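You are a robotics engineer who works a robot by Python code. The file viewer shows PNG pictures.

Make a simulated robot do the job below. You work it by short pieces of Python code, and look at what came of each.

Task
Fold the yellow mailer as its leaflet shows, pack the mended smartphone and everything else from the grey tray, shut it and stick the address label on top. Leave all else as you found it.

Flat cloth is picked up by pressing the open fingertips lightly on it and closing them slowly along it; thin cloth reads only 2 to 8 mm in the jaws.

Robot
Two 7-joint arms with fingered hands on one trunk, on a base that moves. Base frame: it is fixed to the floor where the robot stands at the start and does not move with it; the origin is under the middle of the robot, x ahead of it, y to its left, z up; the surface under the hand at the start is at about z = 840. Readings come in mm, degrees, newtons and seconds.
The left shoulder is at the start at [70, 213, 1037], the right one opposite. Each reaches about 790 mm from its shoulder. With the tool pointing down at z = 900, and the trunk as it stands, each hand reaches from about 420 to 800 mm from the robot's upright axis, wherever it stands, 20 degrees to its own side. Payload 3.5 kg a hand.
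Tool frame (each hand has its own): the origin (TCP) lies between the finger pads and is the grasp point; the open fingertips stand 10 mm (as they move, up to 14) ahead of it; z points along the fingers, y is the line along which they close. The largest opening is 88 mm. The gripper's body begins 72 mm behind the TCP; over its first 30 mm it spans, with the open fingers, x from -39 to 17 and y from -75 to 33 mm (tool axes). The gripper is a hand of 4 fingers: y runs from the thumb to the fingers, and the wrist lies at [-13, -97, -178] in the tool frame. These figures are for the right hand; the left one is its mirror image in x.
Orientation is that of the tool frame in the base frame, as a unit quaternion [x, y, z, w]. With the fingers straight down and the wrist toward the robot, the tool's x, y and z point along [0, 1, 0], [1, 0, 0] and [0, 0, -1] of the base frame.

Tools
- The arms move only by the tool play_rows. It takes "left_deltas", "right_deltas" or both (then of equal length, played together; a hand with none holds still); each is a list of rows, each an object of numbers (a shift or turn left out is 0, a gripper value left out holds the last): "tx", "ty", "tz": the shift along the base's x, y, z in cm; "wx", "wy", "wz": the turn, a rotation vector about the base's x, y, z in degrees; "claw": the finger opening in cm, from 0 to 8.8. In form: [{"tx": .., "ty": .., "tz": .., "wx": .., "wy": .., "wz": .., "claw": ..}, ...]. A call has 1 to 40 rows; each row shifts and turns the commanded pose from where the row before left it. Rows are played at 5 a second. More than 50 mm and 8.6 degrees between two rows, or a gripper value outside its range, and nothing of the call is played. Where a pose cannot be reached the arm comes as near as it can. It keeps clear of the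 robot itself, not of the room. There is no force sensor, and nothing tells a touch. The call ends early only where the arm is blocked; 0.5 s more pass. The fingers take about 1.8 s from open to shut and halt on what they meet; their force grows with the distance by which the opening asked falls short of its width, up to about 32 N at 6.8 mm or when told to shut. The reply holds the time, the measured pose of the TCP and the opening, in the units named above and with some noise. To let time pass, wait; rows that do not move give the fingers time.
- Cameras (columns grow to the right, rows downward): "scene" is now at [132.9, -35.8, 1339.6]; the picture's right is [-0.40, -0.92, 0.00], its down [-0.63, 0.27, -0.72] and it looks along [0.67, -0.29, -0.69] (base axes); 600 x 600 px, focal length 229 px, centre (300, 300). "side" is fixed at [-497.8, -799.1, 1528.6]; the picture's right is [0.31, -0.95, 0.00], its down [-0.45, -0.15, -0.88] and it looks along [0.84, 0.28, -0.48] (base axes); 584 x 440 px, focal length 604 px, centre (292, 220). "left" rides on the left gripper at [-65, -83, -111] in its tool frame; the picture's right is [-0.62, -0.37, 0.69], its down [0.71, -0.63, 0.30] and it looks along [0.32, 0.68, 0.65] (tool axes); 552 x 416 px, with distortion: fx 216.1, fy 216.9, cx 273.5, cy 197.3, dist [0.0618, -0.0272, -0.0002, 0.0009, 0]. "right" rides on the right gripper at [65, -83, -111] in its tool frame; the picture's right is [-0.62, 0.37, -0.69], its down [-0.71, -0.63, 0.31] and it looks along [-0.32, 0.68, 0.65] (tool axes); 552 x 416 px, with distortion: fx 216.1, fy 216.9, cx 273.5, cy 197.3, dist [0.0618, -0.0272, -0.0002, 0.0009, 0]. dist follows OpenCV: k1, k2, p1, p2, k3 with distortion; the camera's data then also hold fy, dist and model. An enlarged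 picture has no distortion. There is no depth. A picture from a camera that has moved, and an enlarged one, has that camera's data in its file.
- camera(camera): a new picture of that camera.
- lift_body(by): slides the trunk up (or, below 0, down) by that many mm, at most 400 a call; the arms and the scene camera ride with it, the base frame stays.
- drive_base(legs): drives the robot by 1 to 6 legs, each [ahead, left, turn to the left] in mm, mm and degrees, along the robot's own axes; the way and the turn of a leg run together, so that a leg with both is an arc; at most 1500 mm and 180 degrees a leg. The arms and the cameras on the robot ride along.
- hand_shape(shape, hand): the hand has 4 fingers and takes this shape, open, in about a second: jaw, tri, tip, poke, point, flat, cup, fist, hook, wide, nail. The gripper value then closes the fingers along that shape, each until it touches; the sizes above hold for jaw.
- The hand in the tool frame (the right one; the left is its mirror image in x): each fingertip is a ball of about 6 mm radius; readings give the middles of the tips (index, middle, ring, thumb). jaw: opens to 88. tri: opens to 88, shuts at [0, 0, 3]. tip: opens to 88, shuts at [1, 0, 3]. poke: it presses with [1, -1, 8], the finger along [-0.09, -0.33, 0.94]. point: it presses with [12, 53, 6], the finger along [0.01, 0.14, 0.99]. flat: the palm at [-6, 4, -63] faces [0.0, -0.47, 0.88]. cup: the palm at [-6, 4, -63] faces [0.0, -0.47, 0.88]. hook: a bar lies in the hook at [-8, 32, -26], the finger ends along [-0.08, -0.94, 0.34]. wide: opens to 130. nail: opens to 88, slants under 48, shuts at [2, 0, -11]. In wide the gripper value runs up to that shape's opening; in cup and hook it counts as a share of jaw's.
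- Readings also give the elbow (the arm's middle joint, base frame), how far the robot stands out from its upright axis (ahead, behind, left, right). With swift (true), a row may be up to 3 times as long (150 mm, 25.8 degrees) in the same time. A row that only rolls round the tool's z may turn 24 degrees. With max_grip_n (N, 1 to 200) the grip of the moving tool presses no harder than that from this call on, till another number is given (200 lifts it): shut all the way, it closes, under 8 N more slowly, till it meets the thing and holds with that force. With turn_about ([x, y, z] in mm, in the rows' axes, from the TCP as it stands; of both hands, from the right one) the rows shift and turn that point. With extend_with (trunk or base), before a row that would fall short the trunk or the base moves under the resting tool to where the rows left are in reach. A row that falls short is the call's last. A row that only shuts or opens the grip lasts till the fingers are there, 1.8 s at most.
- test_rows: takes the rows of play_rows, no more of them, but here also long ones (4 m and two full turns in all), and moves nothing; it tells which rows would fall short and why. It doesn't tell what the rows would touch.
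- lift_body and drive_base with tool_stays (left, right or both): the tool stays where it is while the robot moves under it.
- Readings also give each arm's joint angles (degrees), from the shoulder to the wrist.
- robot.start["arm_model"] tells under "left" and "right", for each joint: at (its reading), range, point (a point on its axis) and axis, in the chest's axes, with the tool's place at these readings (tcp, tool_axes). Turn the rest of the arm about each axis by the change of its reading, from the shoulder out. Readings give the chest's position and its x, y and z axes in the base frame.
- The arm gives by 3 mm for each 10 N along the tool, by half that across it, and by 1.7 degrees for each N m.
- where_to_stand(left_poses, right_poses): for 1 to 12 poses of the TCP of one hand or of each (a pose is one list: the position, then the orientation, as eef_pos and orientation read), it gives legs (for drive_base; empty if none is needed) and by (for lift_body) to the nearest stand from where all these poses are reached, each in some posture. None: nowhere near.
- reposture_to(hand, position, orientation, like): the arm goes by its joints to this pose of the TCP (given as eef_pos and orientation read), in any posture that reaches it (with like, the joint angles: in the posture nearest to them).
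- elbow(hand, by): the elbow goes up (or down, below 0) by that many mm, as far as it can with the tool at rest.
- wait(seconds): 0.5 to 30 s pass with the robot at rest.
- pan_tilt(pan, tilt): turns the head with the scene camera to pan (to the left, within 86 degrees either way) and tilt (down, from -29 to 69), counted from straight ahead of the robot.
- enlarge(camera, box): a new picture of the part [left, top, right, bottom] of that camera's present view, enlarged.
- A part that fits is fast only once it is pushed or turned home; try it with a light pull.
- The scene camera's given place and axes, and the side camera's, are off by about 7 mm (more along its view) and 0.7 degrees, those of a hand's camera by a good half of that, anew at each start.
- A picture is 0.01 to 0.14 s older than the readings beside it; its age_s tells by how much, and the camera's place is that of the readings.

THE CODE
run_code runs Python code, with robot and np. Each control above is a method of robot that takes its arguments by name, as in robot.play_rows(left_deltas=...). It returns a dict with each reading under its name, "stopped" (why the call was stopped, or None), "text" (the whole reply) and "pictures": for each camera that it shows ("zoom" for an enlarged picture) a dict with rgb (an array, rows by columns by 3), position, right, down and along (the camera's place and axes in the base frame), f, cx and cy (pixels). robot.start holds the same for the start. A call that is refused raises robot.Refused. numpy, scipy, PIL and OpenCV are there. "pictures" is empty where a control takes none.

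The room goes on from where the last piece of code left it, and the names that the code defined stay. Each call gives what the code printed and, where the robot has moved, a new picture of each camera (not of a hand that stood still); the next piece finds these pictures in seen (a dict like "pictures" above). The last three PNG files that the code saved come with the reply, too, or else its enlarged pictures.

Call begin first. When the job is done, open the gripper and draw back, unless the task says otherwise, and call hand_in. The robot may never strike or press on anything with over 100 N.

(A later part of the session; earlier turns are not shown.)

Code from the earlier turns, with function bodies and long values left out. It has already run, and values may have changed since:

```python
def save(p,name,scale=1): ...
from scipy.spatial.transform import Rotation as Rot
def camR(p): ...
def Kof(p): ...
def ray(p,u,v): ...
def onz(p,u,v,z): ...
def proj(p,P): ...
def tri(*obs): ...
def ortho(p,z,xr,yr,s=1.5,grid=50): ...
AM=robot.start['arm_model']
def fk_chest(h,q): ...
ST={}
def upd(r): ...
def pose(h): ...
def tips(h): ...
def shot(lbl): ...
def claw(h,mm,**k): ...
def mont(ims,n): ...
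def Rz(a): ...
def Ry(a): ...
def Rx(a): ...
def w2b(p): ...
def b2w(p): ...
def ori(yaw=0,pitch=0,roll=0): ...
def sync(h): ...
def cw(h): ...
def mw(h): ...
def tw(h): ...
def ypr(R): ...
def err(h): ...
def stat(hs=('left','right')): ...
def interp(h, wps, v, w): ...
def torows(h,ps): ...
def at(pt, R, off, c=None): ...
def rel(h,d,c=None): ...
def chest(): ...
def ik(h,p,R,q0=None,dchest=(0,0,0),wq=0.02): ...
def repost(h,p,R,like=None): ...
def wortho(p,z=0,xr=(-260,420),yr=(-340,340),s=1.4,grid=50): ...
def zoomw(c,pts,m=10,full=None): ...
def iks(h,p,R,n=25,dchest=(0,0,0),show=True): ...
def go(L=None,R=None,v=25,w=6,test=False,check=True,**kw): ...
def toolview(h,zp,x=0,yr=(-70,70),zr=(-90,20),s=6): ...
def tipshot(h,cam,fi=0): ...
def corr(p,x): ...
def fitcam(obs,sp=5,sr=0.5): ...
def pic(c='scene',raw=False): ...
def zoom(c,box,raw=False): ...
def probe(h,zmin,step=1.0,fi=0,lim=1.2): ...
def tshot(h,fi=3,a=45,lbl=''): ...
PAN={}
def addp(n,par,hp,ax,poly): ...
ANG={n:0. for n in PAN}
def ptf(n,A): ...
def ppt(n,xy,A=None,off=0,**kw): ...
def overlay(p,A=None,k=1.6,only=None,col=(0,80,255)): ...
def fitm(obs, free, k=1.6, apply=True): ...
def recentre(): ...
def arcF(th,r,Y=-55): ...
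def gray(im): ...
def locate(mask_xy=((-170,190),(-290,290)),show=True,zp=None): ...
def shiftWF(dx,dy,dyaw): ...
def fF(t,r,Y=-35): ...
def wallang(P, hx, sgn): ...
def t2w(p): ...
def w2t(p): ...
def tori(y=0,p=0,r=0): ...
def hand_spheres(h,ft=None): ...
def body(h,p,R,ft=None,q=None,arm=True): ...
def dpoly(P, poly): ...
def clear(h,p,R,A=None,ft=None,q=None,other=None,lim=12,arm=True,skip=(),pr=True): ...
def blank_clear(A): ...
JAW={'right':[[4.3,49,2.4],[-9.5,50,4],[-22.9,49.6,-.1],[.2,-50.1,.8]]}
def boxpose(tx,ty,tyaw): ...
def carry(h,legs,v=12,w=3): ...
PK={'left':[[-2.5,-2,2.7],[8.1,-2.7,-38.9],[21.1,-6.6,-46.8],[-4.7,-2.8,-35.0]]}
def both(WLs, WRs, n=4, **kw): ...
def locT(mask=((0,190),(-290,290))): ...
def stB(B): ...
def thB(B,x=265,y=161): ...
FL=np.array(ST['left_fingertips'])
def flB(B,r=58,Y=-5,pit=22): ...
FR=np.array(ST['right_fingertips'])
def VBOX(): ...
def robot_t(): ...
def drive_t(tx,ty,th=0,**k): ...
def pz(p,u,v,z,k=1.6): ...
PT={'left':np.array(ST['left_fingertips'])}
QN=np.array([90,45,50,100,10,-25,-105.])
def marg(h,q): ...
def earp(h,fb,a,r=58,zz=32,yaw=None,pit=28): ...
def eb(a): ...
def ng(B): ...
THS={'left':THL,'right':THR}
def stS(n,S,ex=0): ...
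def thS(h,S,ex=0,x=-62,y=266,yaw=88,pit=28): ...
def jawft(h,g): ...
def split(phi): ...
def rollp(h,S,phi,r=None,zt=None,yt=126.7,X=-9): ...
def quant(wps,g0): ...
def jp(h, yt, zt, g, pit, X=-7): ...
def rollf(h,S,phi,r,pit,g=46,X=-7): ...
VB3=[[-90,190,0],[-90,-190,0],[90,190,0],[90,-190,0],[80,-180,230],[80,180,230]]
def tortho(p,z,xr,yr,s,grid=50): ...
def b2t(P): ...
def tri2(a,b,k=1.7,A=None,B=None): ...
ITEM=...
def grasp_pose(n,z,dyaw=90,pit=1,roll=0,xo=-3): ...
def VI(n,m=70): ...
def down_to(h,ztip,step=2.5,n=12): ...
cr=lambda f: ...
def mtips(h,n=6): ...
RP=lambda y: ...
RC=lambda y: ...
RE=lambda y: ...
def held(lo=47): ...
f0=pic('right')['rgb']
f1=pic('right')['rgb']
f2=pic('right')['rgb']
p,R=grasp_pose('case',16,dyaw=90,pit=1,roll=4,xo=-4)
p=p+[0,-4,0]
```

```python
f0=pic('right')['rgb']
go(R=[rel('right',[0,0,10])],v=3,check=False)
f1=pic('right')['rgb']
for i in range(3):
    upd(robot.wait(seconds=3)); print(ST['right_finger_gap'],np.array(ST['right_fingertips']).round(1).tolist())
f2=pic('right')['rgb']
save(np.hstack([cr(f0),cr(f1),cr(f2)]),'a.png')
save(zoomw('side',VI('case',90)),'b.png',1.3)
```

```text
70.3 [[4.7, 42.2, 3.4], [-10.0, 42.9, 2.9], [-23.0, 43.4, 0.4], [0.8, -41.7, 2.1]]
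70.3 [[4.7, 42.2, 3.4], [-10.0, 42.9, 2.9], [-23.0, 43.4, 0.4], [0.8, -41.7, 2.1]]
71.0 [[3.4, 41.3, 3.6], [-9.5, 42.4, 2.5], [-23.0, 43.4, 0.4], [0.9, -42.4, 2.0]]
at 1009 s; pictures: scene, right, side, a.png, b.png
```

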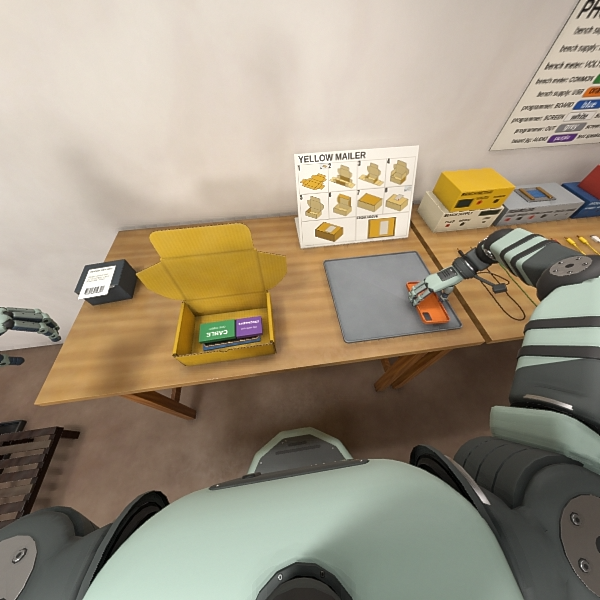

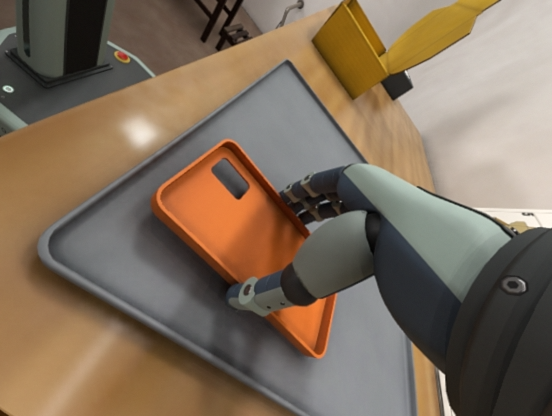

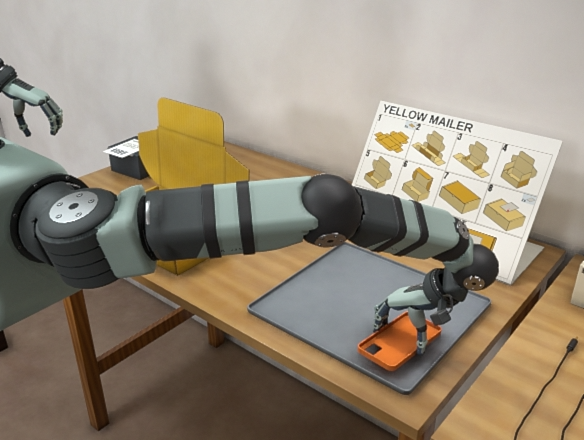

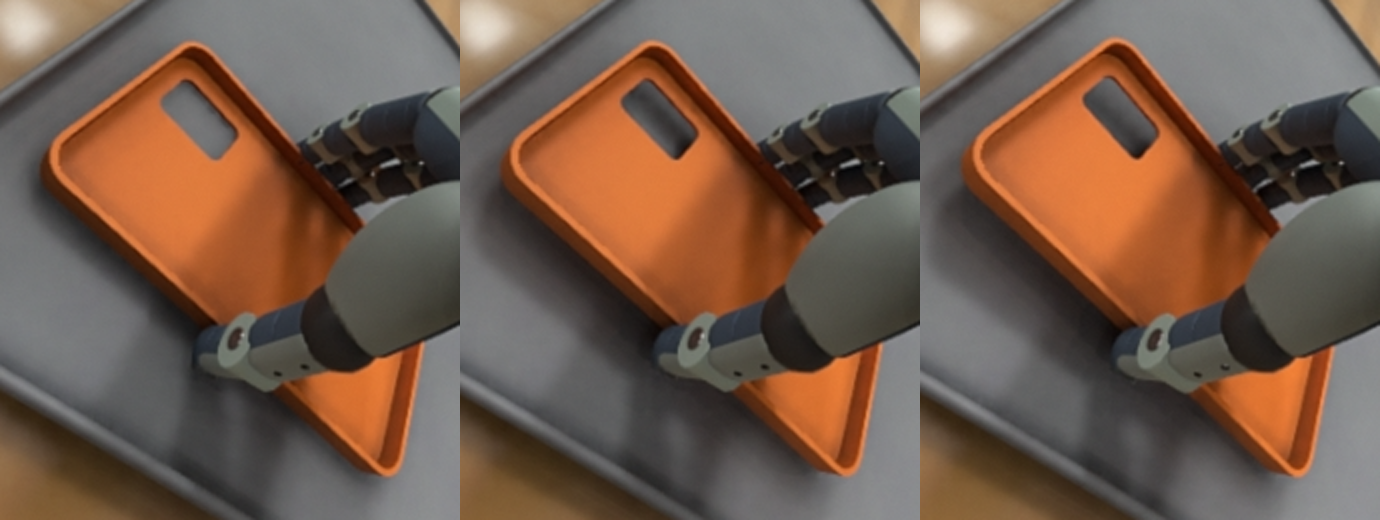

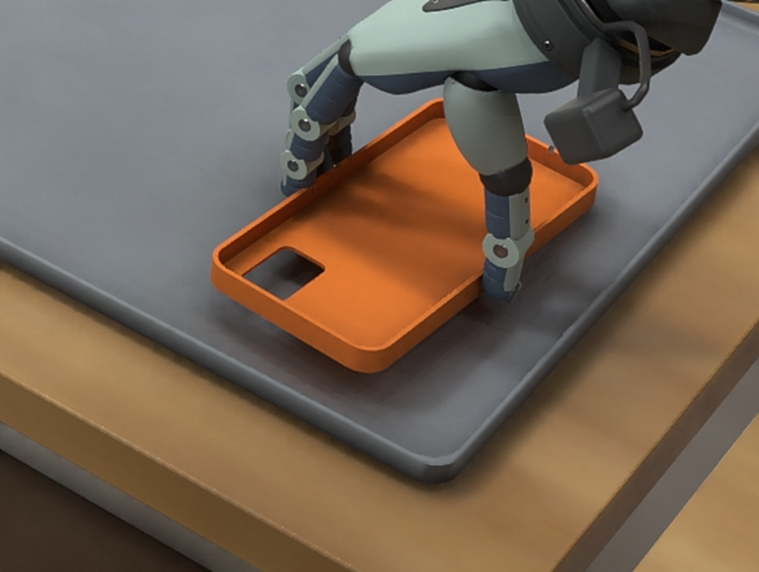

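```python
go(R=[rel('right',[0,10,12])],v=4); held(66)
go(R=[(t2w([140,-500,37]),RE(65)),(t2w([135,-410,38]),RE(40))],v=10,w=3); held(66)
drive_t(-375,-20); held(66)
f0=pic('right')['rgb']
go(R=[([-15,-235,45],RE(8))],v=10,w=3); held(66)
go(R=[([-15,-235,110],RE(5))],v=8,w=3); held(66)
go(R=[([-5,-100,110],RE(3)),([3,1,108],RE(1))],v=12,w=3); held(66)
go(R=[([3,1,50],RE(1))],v=8); held(66)
f1=pic('right')['rgb']
save(np.hstack([cr(f2),cr(f0),cr(f1)]),'b.png')
save(zoomw('side',[[a,b,c] for a in (-80,80) for b in(-120,120) for c in (0,90)]),'a.png',1.5)
```

```text
gap 71.0 w 72.3 [  18. -579.   34.]
gap 71.0 w 73.8 [  15. -409.   38.]
robot (array([-377.7,  -24.6,    0. ]), 0.10000000000000142)
gap 70.3 w 71.9 [ -24. -286.   38.]
gap 70.3 w 71.9 [ -15. -235.   45.]
gap 70.3 w 71.9 [ -17. -235.  109.]
gap 70.4 w 71.2 [  2.   3. 108.]
gap 70.4 w 71.7 [ 2.  1. 50.]
at 1029 s; pictures: scene, right, left, side, b.png, a.png
```

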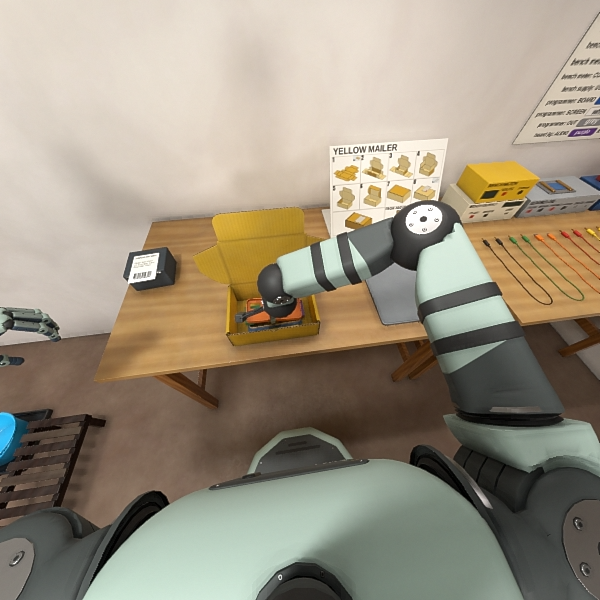

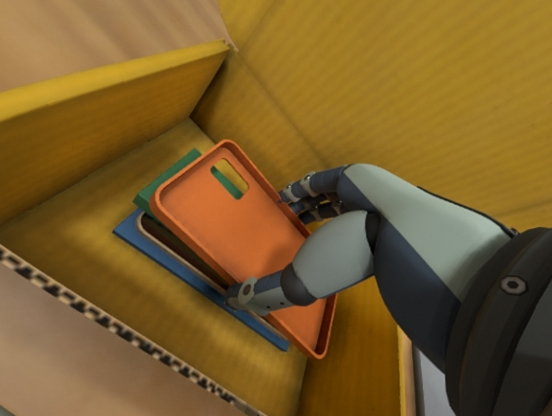

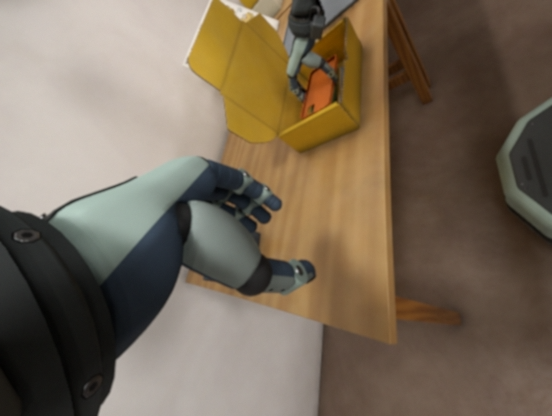

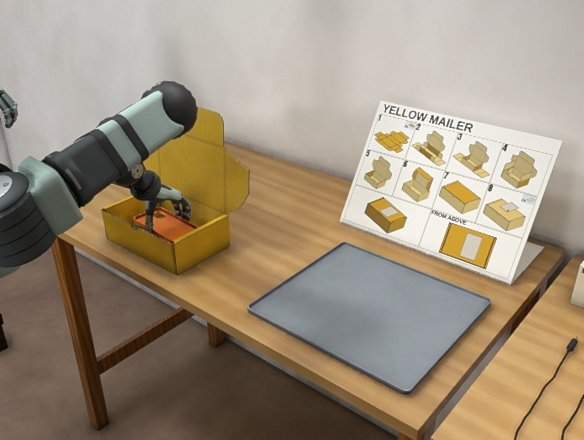

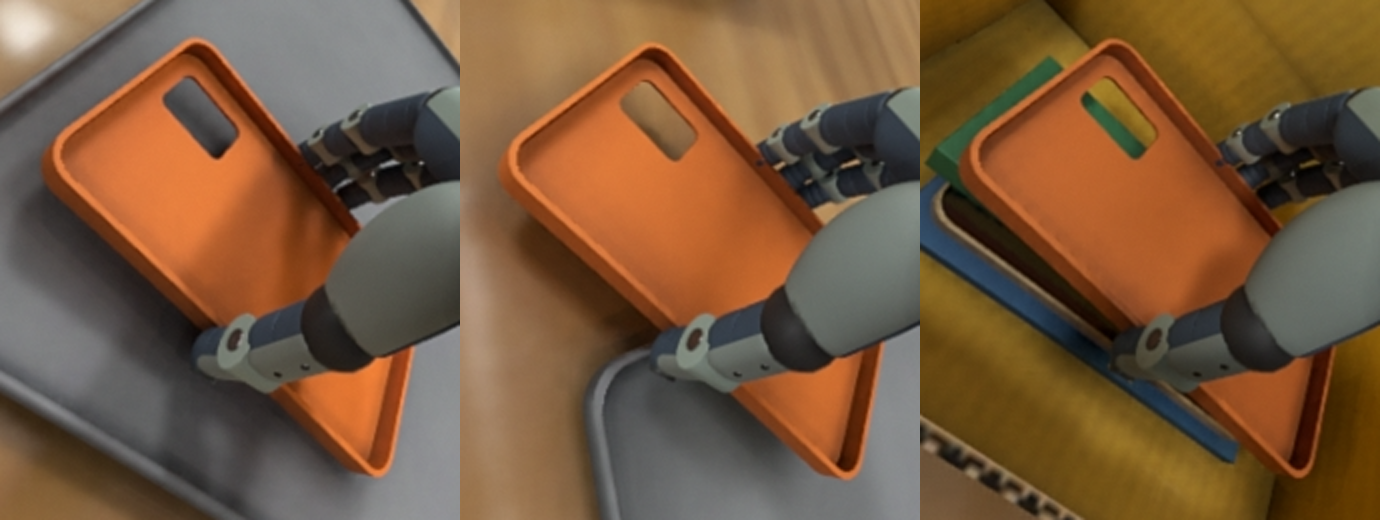

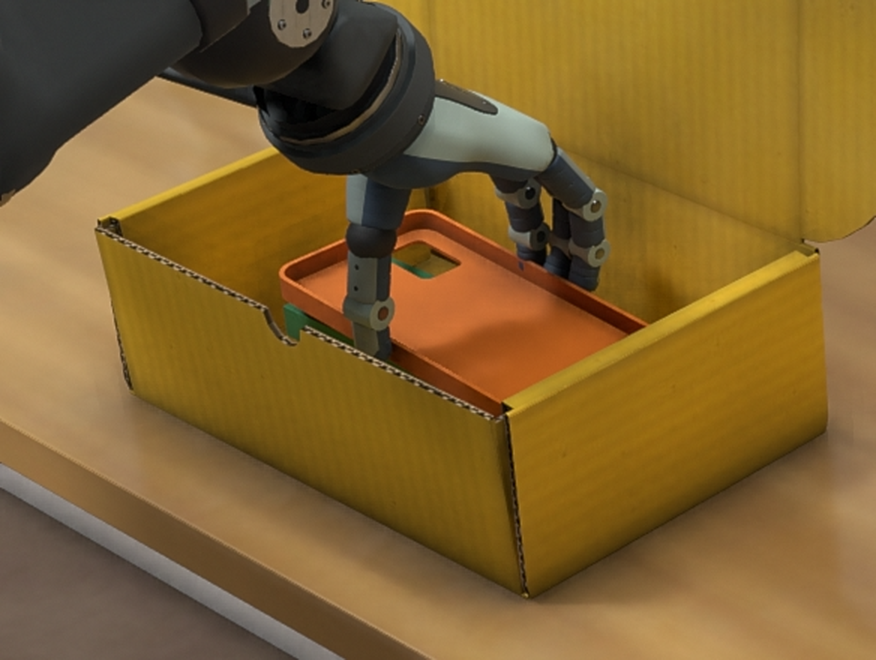

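```python
go(R=[([6,2,42],RE(1))],v=2); held(66); print(err('right')[0])
go(R=[([6,2,40.5],RE(1))],v=2); held(66); print(err('right')[0])
claw('right',88)
upd(robot.wait(seconds=0.7))
go(R=[([4,2,70],RE(1))],v=8)
go(R=[([-10,0,130],RE(0)),([-30,-200,150],RE(15)),([-40,-300,170],RE(30))],v=25,w=6)
z=zoomw('scene',VB3,10); save(overlay(z),'a.png')
save(zoomw('scene',[t2w([a,b,0]) for a in(48,372) for b in(-312,-672)]),'b.png')
print(PAN['Wl']['poly'],PAN['T']['poly'],PAN['lid']['poly'],PAN['F']['poly'])
print({k:v for k,v in PAN['Wl'].items() if k!='poly'},{k:v for k,v in PAN['T'].items() if k!='poly'},{k:v for k,v in PAN['lid'].items() if k!='poly'})
print(PT,PK,FL,FR,JAW,THS,QN)
```

```text
gap 70.4 w 71.7 [ 6.  3. 44.]
[0.  1.4 1.8]
gap 70.5 w 70.9 [ 6.  3. 41.]
[-0.   0.9  0.3]
[[157.  107.    1.5]
 [159.  120.    1.5]
 [170.  140.    1.5]
 [190.  158.    1.5]
 [219.  175.6   1.5]
 [272.  175.6   1.5]
 [295.  107.    1.5]] [[ 303.  -103.5    1.5]
 [ 354.  -103.5    1.5]
 [ 368.   -97.5    1.5]
 [ 374.   -83.5    1.5]
 [ 374.    83.5    1.5]
 [ 368.    97.5    1.5]
 [ 354.   103.5    1.5]
 [ 303.   103.5    1.5]] [[ 154.3 -108.     1.5]
 [ 303.  -108.     1.5]
 [ 303.   108.     1.5]
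 [ 154.3  108.     1.5]] [[ -76.2 -116.     1.5]
 [-152.3 -116.     1.5]
 [-152.3  -10.     1.5]
 [-142.     0.     1.5]
 [-152.3   10.     1.5]
 [-152.3  116.     1.5]
 [ -76.2  116.     1.5]]
{'par': 'lid', 'hp': array([  0. , 107. ,   1.5]), 'ax': array([1., 0., 0.])} {'par': 'lid', 'hp': array([303. ,   0. ,   1.5]), 'ax': array([ 0., -1.,  0.])} {'par': 'B', 'hp': array([154.3,   0. ,   1.5]), 'ax': array([ 0., -1.,  0.])}
{'left': array([[-11.4,  53.3,   0.4],
       [  8.5,  -6.5, -42.9],
       [ 21.7,  -9.3, -47.7],
       [-15.4,  28.8, -23.1]]), 'right': array([[ 12.5,  52.3,   0.1],
       [ -8. ,  -6.1, -48.1],
       [-21.1,  -8.1, -52.8],
       [ 14.4,  25.9, -23.1]])} {'left': [[-2.5, -2, 2.7], [8.1, -2.7, -38.9], [21.1, -6.6, -46.8], [-4.7, -2.8, -35.0]], 'right': [[2.5, -2.0, 2.7], [-8.1, -2.7, -38.9], [-21.1, -6.6, -46.8], [4.7, -2.8, -35.0]]} [[ -9.1  78.7 -18.2]
 [  8.5  83.5  -9.9]
 [ 26.7  76.3 -15.2]
 [-42.6  41.5 -38.8]] [[ 10.1  79.5 -18.2]
 [ -9.1  84.6 -11.4]
 [-26.4  76.1 -13.8]
 [ 38.9  44.1 -37.3]] {'right': [[4.3, 49, 2.4], [-9.5, 50, 4], [-22.9, 49.6, -0.1], [0.2, -50.1, 0.8]], 'left': [[-4.3, 49.0, 2.4], [9.5, 50.0, 4.0], [22.9, 49.6, -0.1], [-0.2, -50.1, 0.8]]} {'left': array([ -1. , -28.6, -11.1]), 'right': array([  1.6, -28.7, -10.9])} [  90.   45.   50.  100.   10.  -25. -105.]
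at 1039 s; pictures: scene, right, side, a.png, b.png
```

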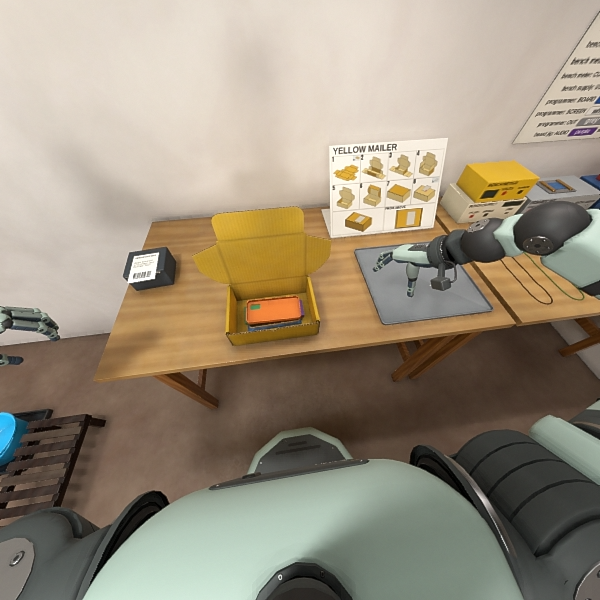

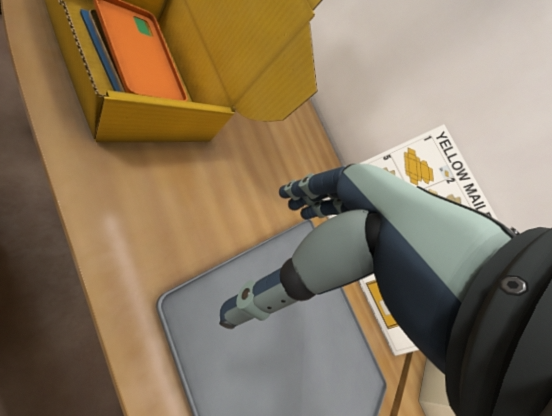

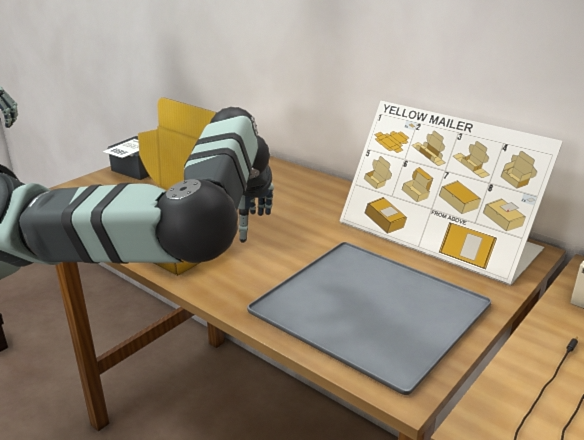

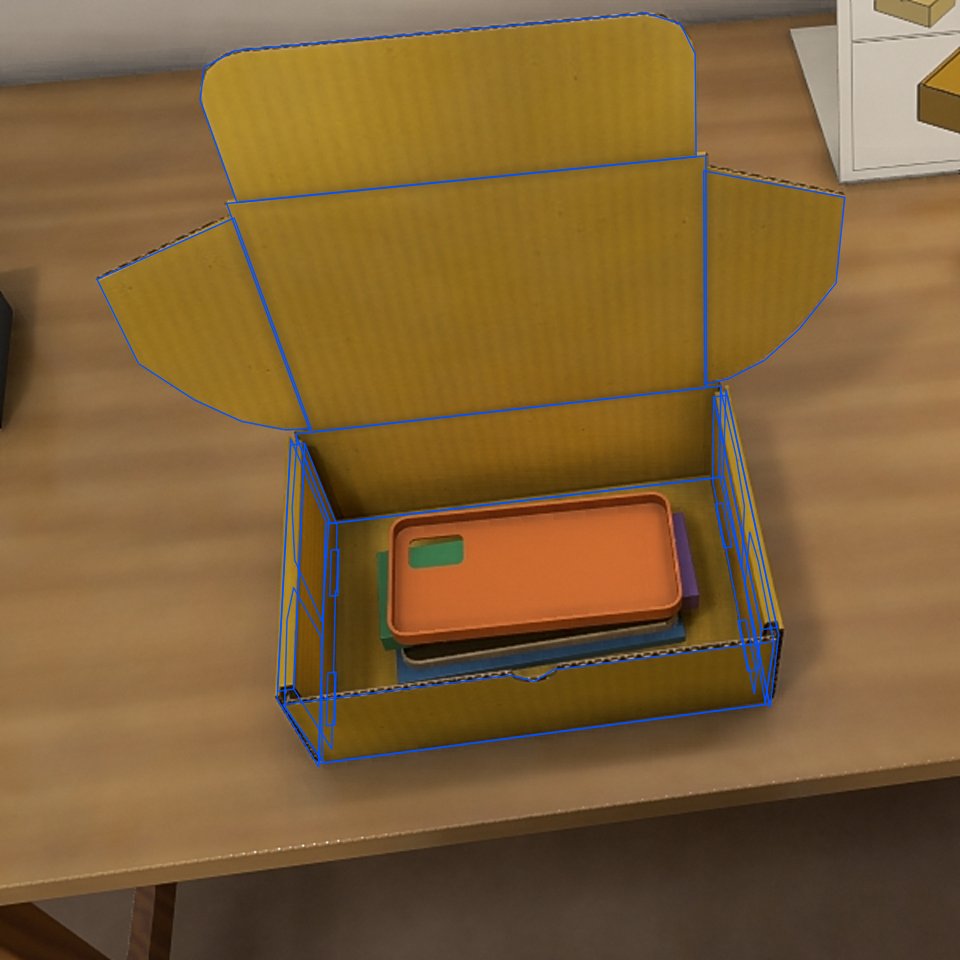

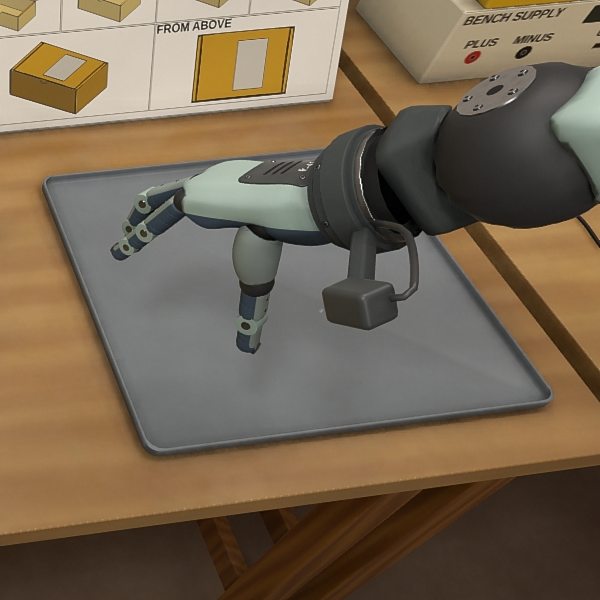

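```python
print(AM['left']['range'],AM['right']['range'], robot_t(), b2w(chest()[0]))
def hs(h,al,tilt=0):
    s=1 if h=='left' else -1; a=np.radians(al)
    z=np.array([np.cos(a),-s*np.sin(a),0]); y=np.array([np.sin(a),s*np.cos(a),0]); R=np.c_[np.cross(y,z),y,z]
    return Rot.from_rotvec([0,np.radians(tilt),0]).as_matrix()@R
def wingpose(h,th,lam,al,s_=14,gap=0,x=245,tilt=0):
    s=1 if h=='left' else -1; n='Wl' if h=='left' else 'Wr'; R=hs(h,al,tilt); af=np.radians(al-8)
    d=np.array([np.cos(af),-s*np.sin(af),0]); m=np.array([np.sin(af),s*np.cos(af),0])
    kw={n:th,'lid':lam}
    if th<90-(al-8): c=ppt(n,(x,s*175.6),off=-1.5,**kw)+s_*d+(6.5+gap)*m
    else: c=ppt(n,(x,s*(175.6-s_)),off=-(8+gap),**kw)
    return at(c,R,PT[h][0])
WSEQ=[(0,0,42),(8,8,42),(20,8,42),(35,6,42),(50,4,42),(70,0,45),(90,0,50),(110,0,56),(128,0,62)]
for dx in (-80,-150):
  for tilt in (0,15):
    print('dx',dx,'tilt',tilt)
    for th,lam,al in (WSEQ[0],WSEQ[5],WSEQ[-1]):
        p,R=wingpose('left',th,lam,al,tilt=tilt); print(th,p.round(0)); S=iks('left',p,R,n=10,dchest=(dx,24,0),show=False)
        for q,m,pts in S[:2]: print('    ',q.round(0),round(m),pts[3].round(0),pts[4].round(0))
```

```text
[[-66.0, 170.0], [-23.0, 147.0], [-147.0, 147.0], [2.0, 144.0], [-84.0, 84.0], [-115.0, 115.0], [-172.0, 172.0]] [[-66.0, 170.0], [-23.0, 147.0], [-147.0, 147.0], [2.0, 144.0], [-84.0, 84.0], [-115.0, 115.0], [-172.0, 172.0]] (array([-377.7,  -24.7,    0. ]), 0.10000000000000142) [-495.   -21.   315.4]
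dx -80 tilt 0
0 [ 67. 134. 159.]
     [ 72.  42.  72.  99. -48.  47. -27.] 36 [-284.  394.  230.] [-175.  232.  122.]
     [108.  17.  14.  99. -49.  68.  24.] 35 [-228.  297.  376.] [-151.  244.  173.]
70 [ -0.  96. 162.]
     [ 49.  41.  94. 114. -57.  44. -56.] 27 [-323.  390.  158.] [-242.  188.  107.]
     [119.  -1.  16. 116.  23.  86.  99.] 22 [-236.  201.  433.] [-201.  143.  220.]
128 [ -9.  55. 161.]
     [ 77.  44.  62. 111. -48.  36. -27.] 33 [-284.  402.  249.] [-215.  226.  130.]
dx -80 tilt 15
0 [ 65. 134. 168.]
     [ 98.  44.  60. 108.  -1.  54.  20.] 36 [-277.  404.  329.] [-159.  240.  236.]
     [114.  33.  38. 108.  -1.  55.  41.] 36 [-263.  363.  396.] [-155.  229.  254.]
70 [ -2.  96. 172.]
     [ 87.  48.  70. 122. -12.  64.   2.] 22 [-290.  418.  292.] [-213.  222.  218.]
     [107.  40.  48. 122.  -6.  65.  25.] 22 [-272.  391.  365.] [-206.  216.  243.]
128 [-10.  55. 174.]
     [111.  36.  36. 118. -26.  46.  18.] 26 [-267.  378.  382.] [-197.  233.  227.]
     [ 97.  46.  56. 118. -17.  44.   7.] 26 [-283.  412.  325.] [-200.  233.  219.]
dx -150 tilt 0
0 [ 67. 134. 159.]
     [ 84.  33.  59.  81. -34.  45.   0.] 50 [-318.  355.  272.] [-177.  236.  146.]
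     [103.  18.  25.  82. -28.  56.  37.] 41 [-294.  298.  353.] [-166.  232.  182.]
70 [ -0.  96. 162.]
     [ 75.  37.  69.  98. -47.  48. -24.] 37 [-337.  374.  238.] [-236.  208.  127.]
     [ 94.  29.  41.  97. -50.  57.  -3.] 34 [-309.  345.  310.] [-225.  219.  146.]
128 [ -9.  55. 161.]
     [ 75.  39.  72.  95. -34.  29. -16.] 49 [-341.  382.  242.] [-221.  223.  140.]
     [ 94.  31.  42.  94. -46.  37.   1.] 38 [-312.  351.  309.] [-212.  230.  149.]
dx -150 tilt 15
0 [ 65. 134. 168.]
     [99. 35. 58. 89.  2. 43. 28.] 55 [-320.  364.  337.] [-169.  229.  242.]
     [110.  25.  38.  89.   1.  43.  47.] 48 [-311.  327.  387.] [-167.  219.  254.]
70 [ -2.  96. 172.]
     [116.  25.  36. 106.   2.  54.  49.] 38 [-320.  328.  411.] [-217.  197.  262.]
     [ 99.  38.  59. 106.   1.  54.  24.] 38 [-331.  381.  338.] [-220.  212.  242.]
128 [-10.  55. 174.]
     [116.  23.  26. 101. -24.  38.  38.] 43 [-315.  318.  411.] [-205.  222.  242.]
     [ 98.  39.  57. 102. -12.  34.  17.] 42 [-331.  382.  333.] [-210.  227.  227.]
at 1039 s; pictures: none, as the robot has not moved
```

```python
drive_t(-505,0)
for h in ('left','right'): upd(robot.hand_shape(shape='point',hand=h))
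stat()
QW=np.array([99,35,58,89,2,43,28.])
PRE={}
for h,s in (('left',1),('right',-1)):
    p,R=wingpose(h,0,0,42,tilt=15); p=p+[-110,s*110,50]; PRE[h]=(p,R)
    q=clear(h,p,R,ft=PT[h],q=QW,lim=40)
    print(h,q.round(0),marg(h,q))
```

```text
robot (array([-504.9,    3.5,    0. ]), -0.1999999999999993)
L tcp [-267.1  422.1  232.2] ypr [-50.4   5.   -0.1] err [ 0.  -0.1  0. ] [0. 0. 0.] gap 0.0 idx [-242.8  373.6  236.8] th [-262.7  394.6  256.8] q [  66   98  145  102   85  -37 -122]
R tcp [-167.4 -274.6  171.4] ypr [29.9  1.2  4.1] err [0. 0. 0.] [0. 0. 0.] gap 0.1 idx [-126.4 -237.5  174.6] th [-150.1 -249.1  196.1] q [135  75  57 119  56  -8 -71]
[-45. 244. 218.] ik0 [110  72  58 124   3  44  12] []
left [110.  72.  58. 124.   3.  44.  12.] 20.051170296441214
[ -44. -244.  217.] ik0 [109  73  58 123   3  42  11] []
right [109.  73.  58. 123.   3.  42.  11.] 20.68526456421374
at 1045 s; pictures: scene, right, left, side
```

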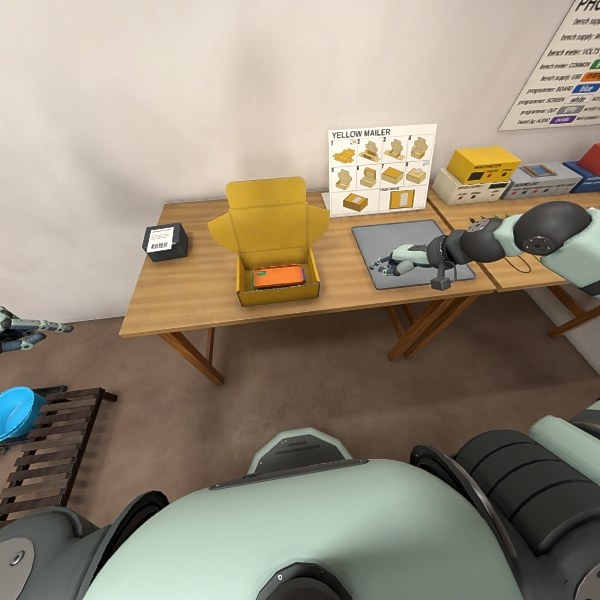

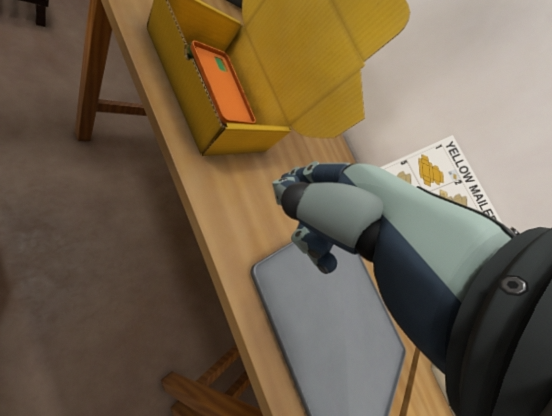

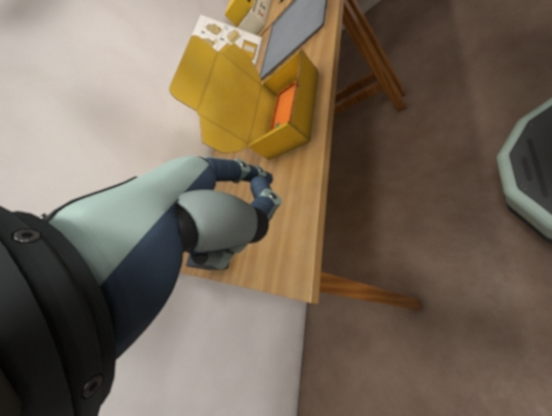

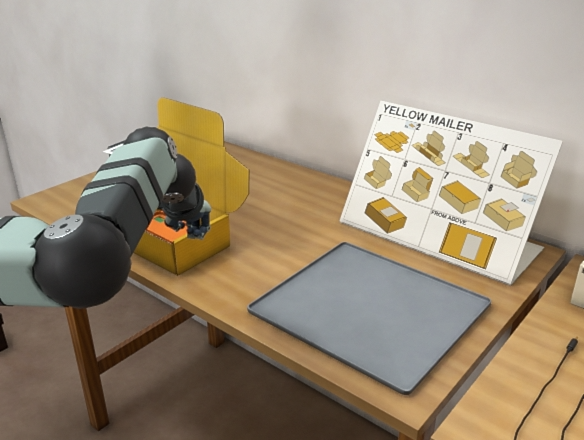

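```python
go(R=[([-130,-420,260],cw('right')[1])])
for h,s in (('left',1),('right',-1)):
    R=hs(h,25,15); p=np.array([-40,s*400,270.])
    q,e,pts=ik(h,p,R,QW); print(h,q.round(0),e,marg(h,q))
    repost(h,p,R,q)
stat()
W0={h:wingpose(h,ANG['Wl' if h=='left' else 'Wr'],ANG['lid'],42,tilt=15,gap=10) for h in ('left','right')}
for h in W0: clear(h,*W0[h],ft=PT[h],lim=25)
go(L=[(W0['left'][0]+[0,60,20],W0['left'][1])],R=[(W0['right'][0]+[0,-60,20],W0['right'][1])],v=25)
go(L=[W0['left']],R=[W0['right']],v=10)
stat()
z=zoomw('scene',VB3,20); save(overlay(z),'a.png')
```

```text
left [115.  85.  69. 116.  25.  40.  14.] 0.008869119060458223 27.558416188210984
right [114.  86.  69. 115.  23.  39.  12.] 0.008549865916399594 28.54836214820159
L tcp [-40.2 399.9 268.5] ypr [ 65.6  -6.3 -76.2] err [-0.1  0.4  0.1] [ 0.2 -0.  -0. ] gap 0.0 idx [-15.3 447.8 274.5] th [-45.4 432.9 284.7] q [ 96  86  86 116  23  40  12]
R tcp [ -39.9 -399.7  268.9] ypr [-65.8  -6.2  76.4] err [0. 0. 0.] [0. 0. 0.] gap 80.5 idx [ -15.5 -447.2  275. ] th [ -46.1 -433.2  285.9] q [122  86  59 116  20  39  12]
[ 68. 142. 168.] ik0 [83 43 79 94  0 46  8] [(3, 'Wl', 'thtip'), (15, 'Wl', 'idxDIP')]
[  73. -143.  167.] ik0 [95 40 61 93 -2 44 20] [(4, 'Wr', 'thtip'), (16, 'Wr', 'idxtip')]
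L tcp [ 70.4 144.4 169.5] ypr [ 49.3 -10.  -78.6] err [2.  2.3 1.1] [0.1 0.1 0.2] gap 0.0 idx [107.7 183.9 172.1] th [ 74.7 178.7 183.1] q [84 43 78 94 -1 46  8]
R tcp [  73.  -142.9  166.8] ypr [-48.8  -9.9  78.6] err [ 0.2 -0.2  0. ] [-0.1  0.1  0.2] gap 80.5 idx [ 110.1 -181.6  169.5] th [  76.9 -177.9  181.2] q [98 39 57 93 -2 45 23]
at 1059 s; pictures: scene, right, left, side, a.png
```

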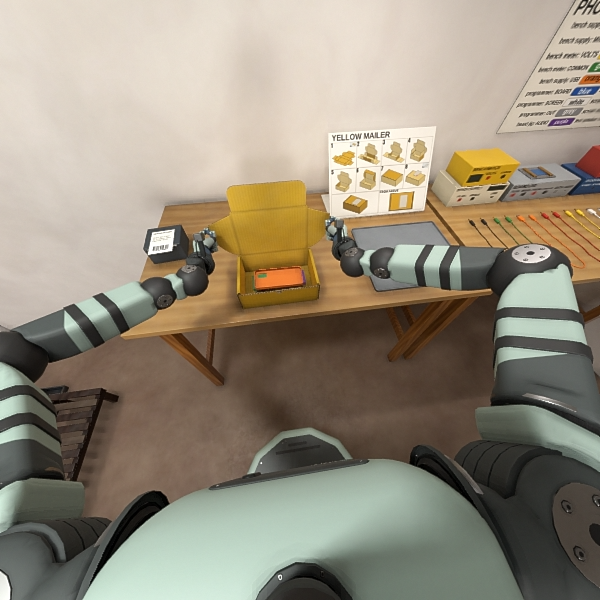

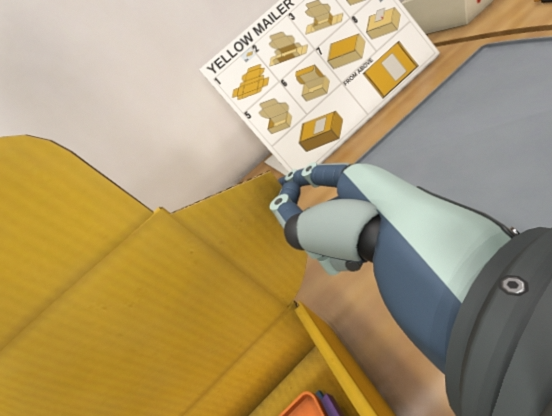

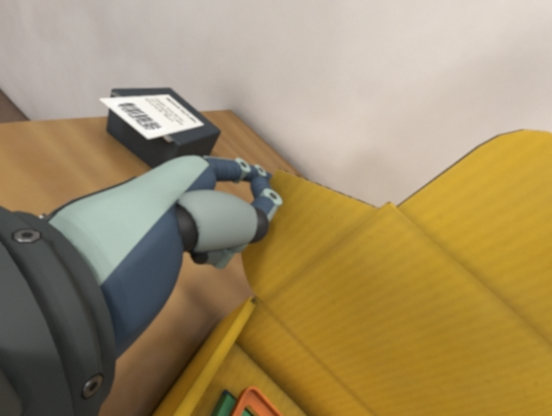

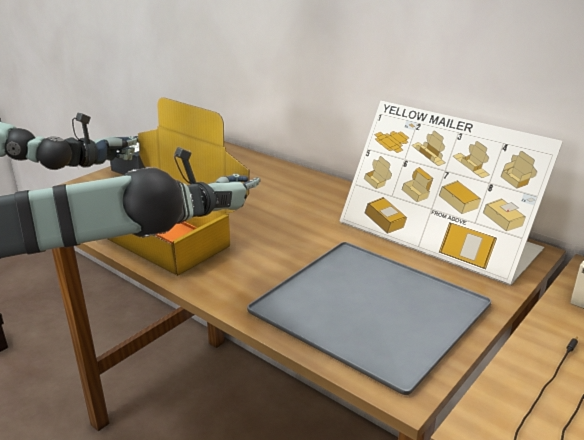

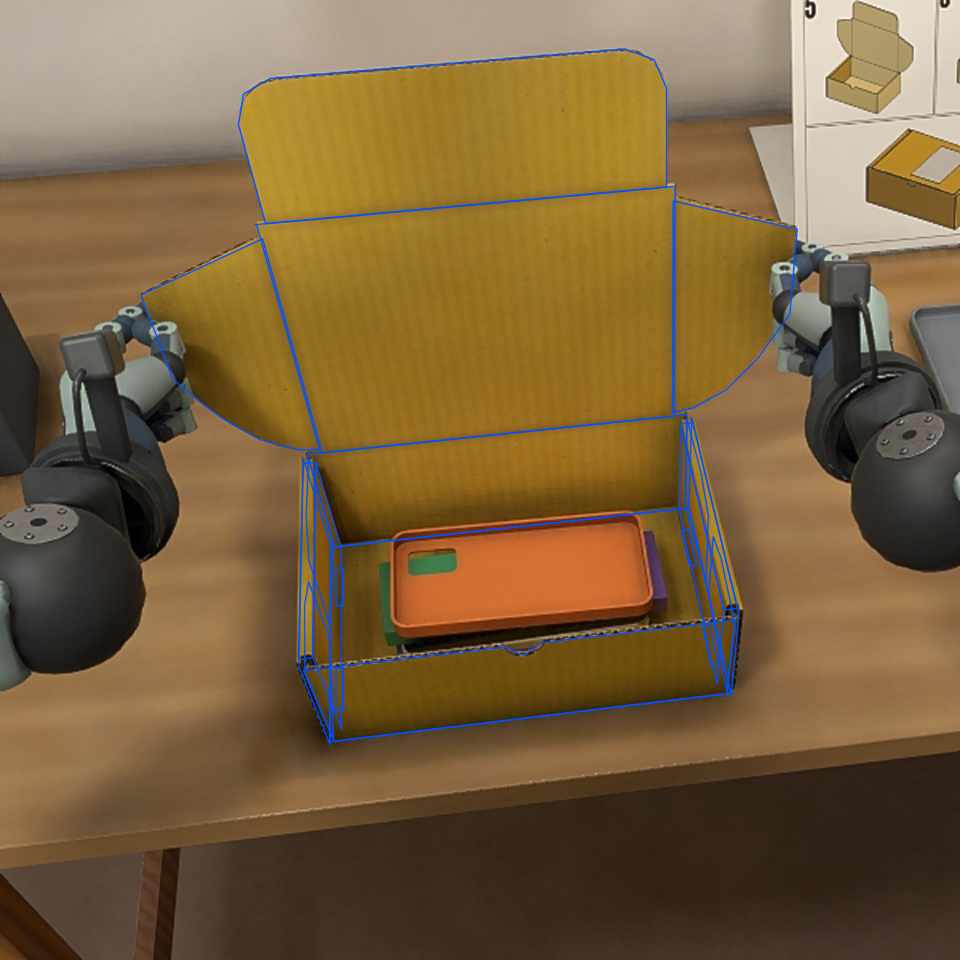

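```python
def wgo(seq,n=4,**kw):
    both([wingpose('left',*s,tilt=15,**kw) for s in seq],[wingpose('right',*s,tilt=15,**kw) for s in seq],n=n)
for s in WSEQ[:4]:
    clear('left',*wingpose('left',*s,tilt=15),A={'Wl':s[0],'lid':s[1]},ft=PT['left'],lim=10,arm=False)
wgo([(2,-0.8,42)],n=4)
wgo([(8,7,42),(20,7,42)],n=5)
stat()
z=zoomw('scene',VB3,20); save(overlay(z,dict(ANG,Wl=20,Wr=20,lid=7)),'a.png')
```

```text
[ 65. 134. 168.] ik0  [(6, 'Wl', 'idxDIP'), (8, 'Wl', 'thtip')]
[ 43. 133. 168.] ik0  [(6, 'Wl', 'idxDIP'), (7, 'Wl', 'thtip')]
[ 29. 130. 166.] ik0  [(6, 'Wl', 'idxDIP'), (7, 'Wl', 'thtip')]
[ 16. 122. 167.] ik0  [(5, 'Wl', 'idxtip'), (6, 'Wl', 'idxDIP')]
L tcp [ 30.5 132.7 168.8] ypr [ 49.4  -9.9 -78.7] err [-0.2  2.5  1.9] [0.1 0.  0.4] gap 80.8 idx [ 67.  172.8 170.7] th [ 34.7 167.  182.4] q [ 84  46  77 104  -2  53   7]
R tcp [  31.3 -132.1  166.6] ypr [-49.1  -9.9  78.7] err [-0.1 -1.4  1. ] [-0.1 -0.  -0.1] gap 80.7 idx [  68.  -172.7  169. ] th [  34.9 -167.1  181. ] q [100  42  56 104  -4  52  22]
at 1063 s; pictures: scene, right, left, side, a.png
```

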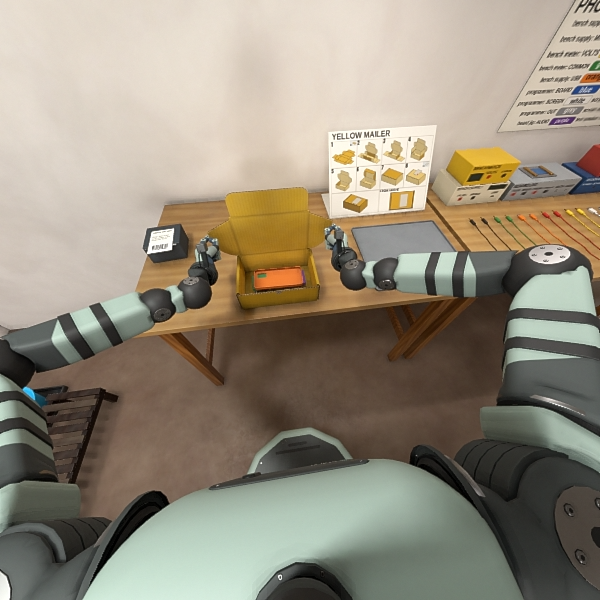

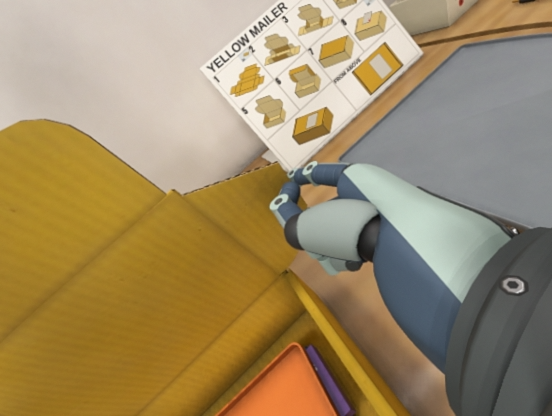

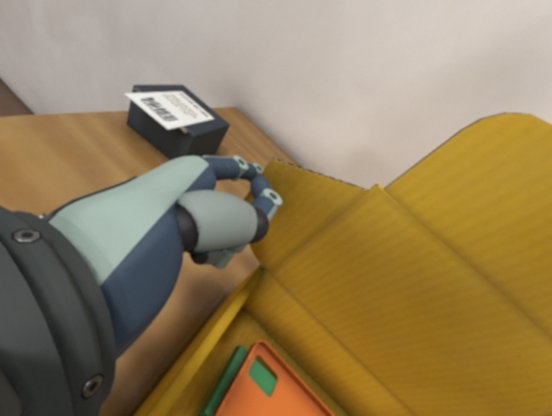

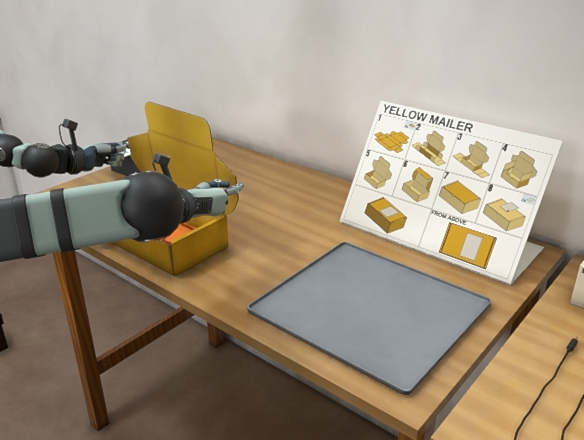

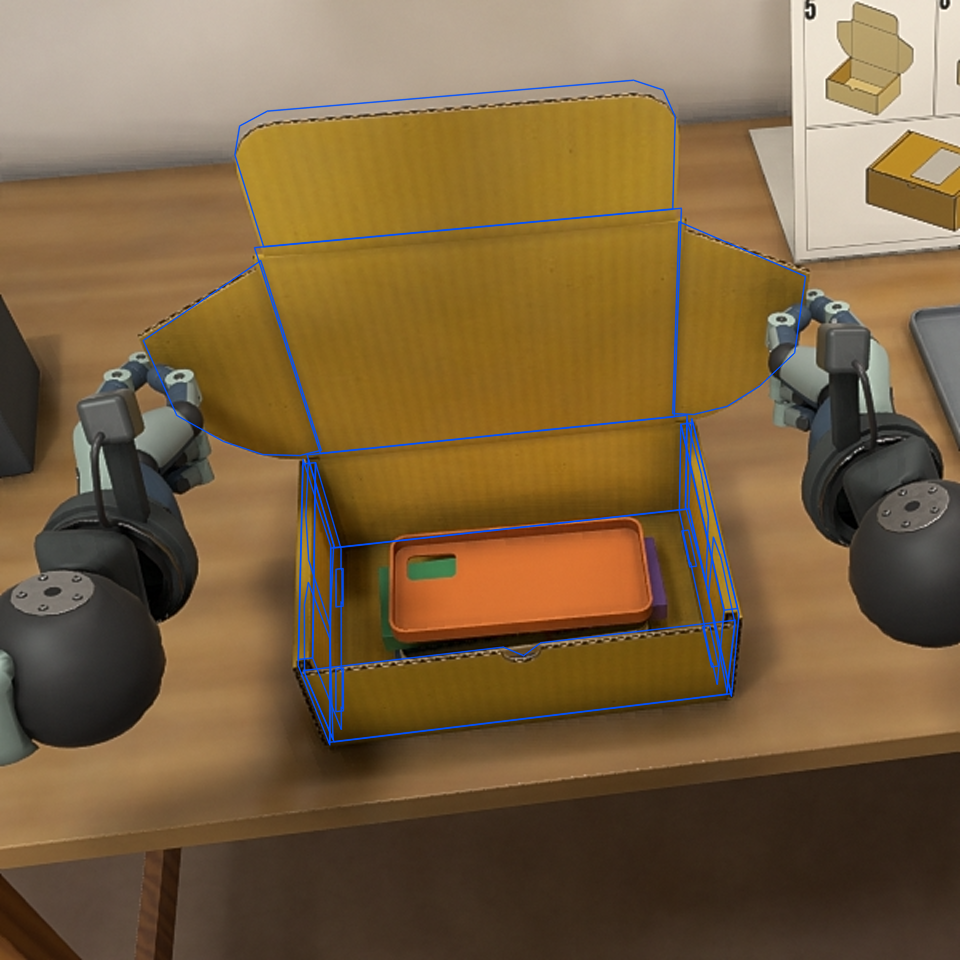

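```python
wgo([(30,3,42),(40,2,42),(50,1,42)],n=4,s_=16)
stat()
z=zoomw('scene',VB3,20); save(overlay(z,dict(ANG,Wl=50,Wr=50,lid=1)),'a.png')
```

```text
L tcp [ 13.3 110.6 172.1] ypr [ 49.3  -9.9 -78.6] err [0.9 1.3 1.5] [0.2 0.1 0.3] gap 80.8 idx [ 49.  149.3 173.8] th [ 17.5 144.9 185.7] q [ 84  45  77 108  -2  58   7]
R tcp [  12.5 -110.2  169.1] ypr [-49.1  -9.9  78.7] err [-0.4 -0.3 -0.2] [-0.1 -0.  -0.1] gap 0.3 idx [  49.7 -148.7  171.5] th [  16.2 -145.2  183.5] q [100  41  57 109  -1  58  23]
at 1066 s; pictures: scene, right, left, side, a.png
```

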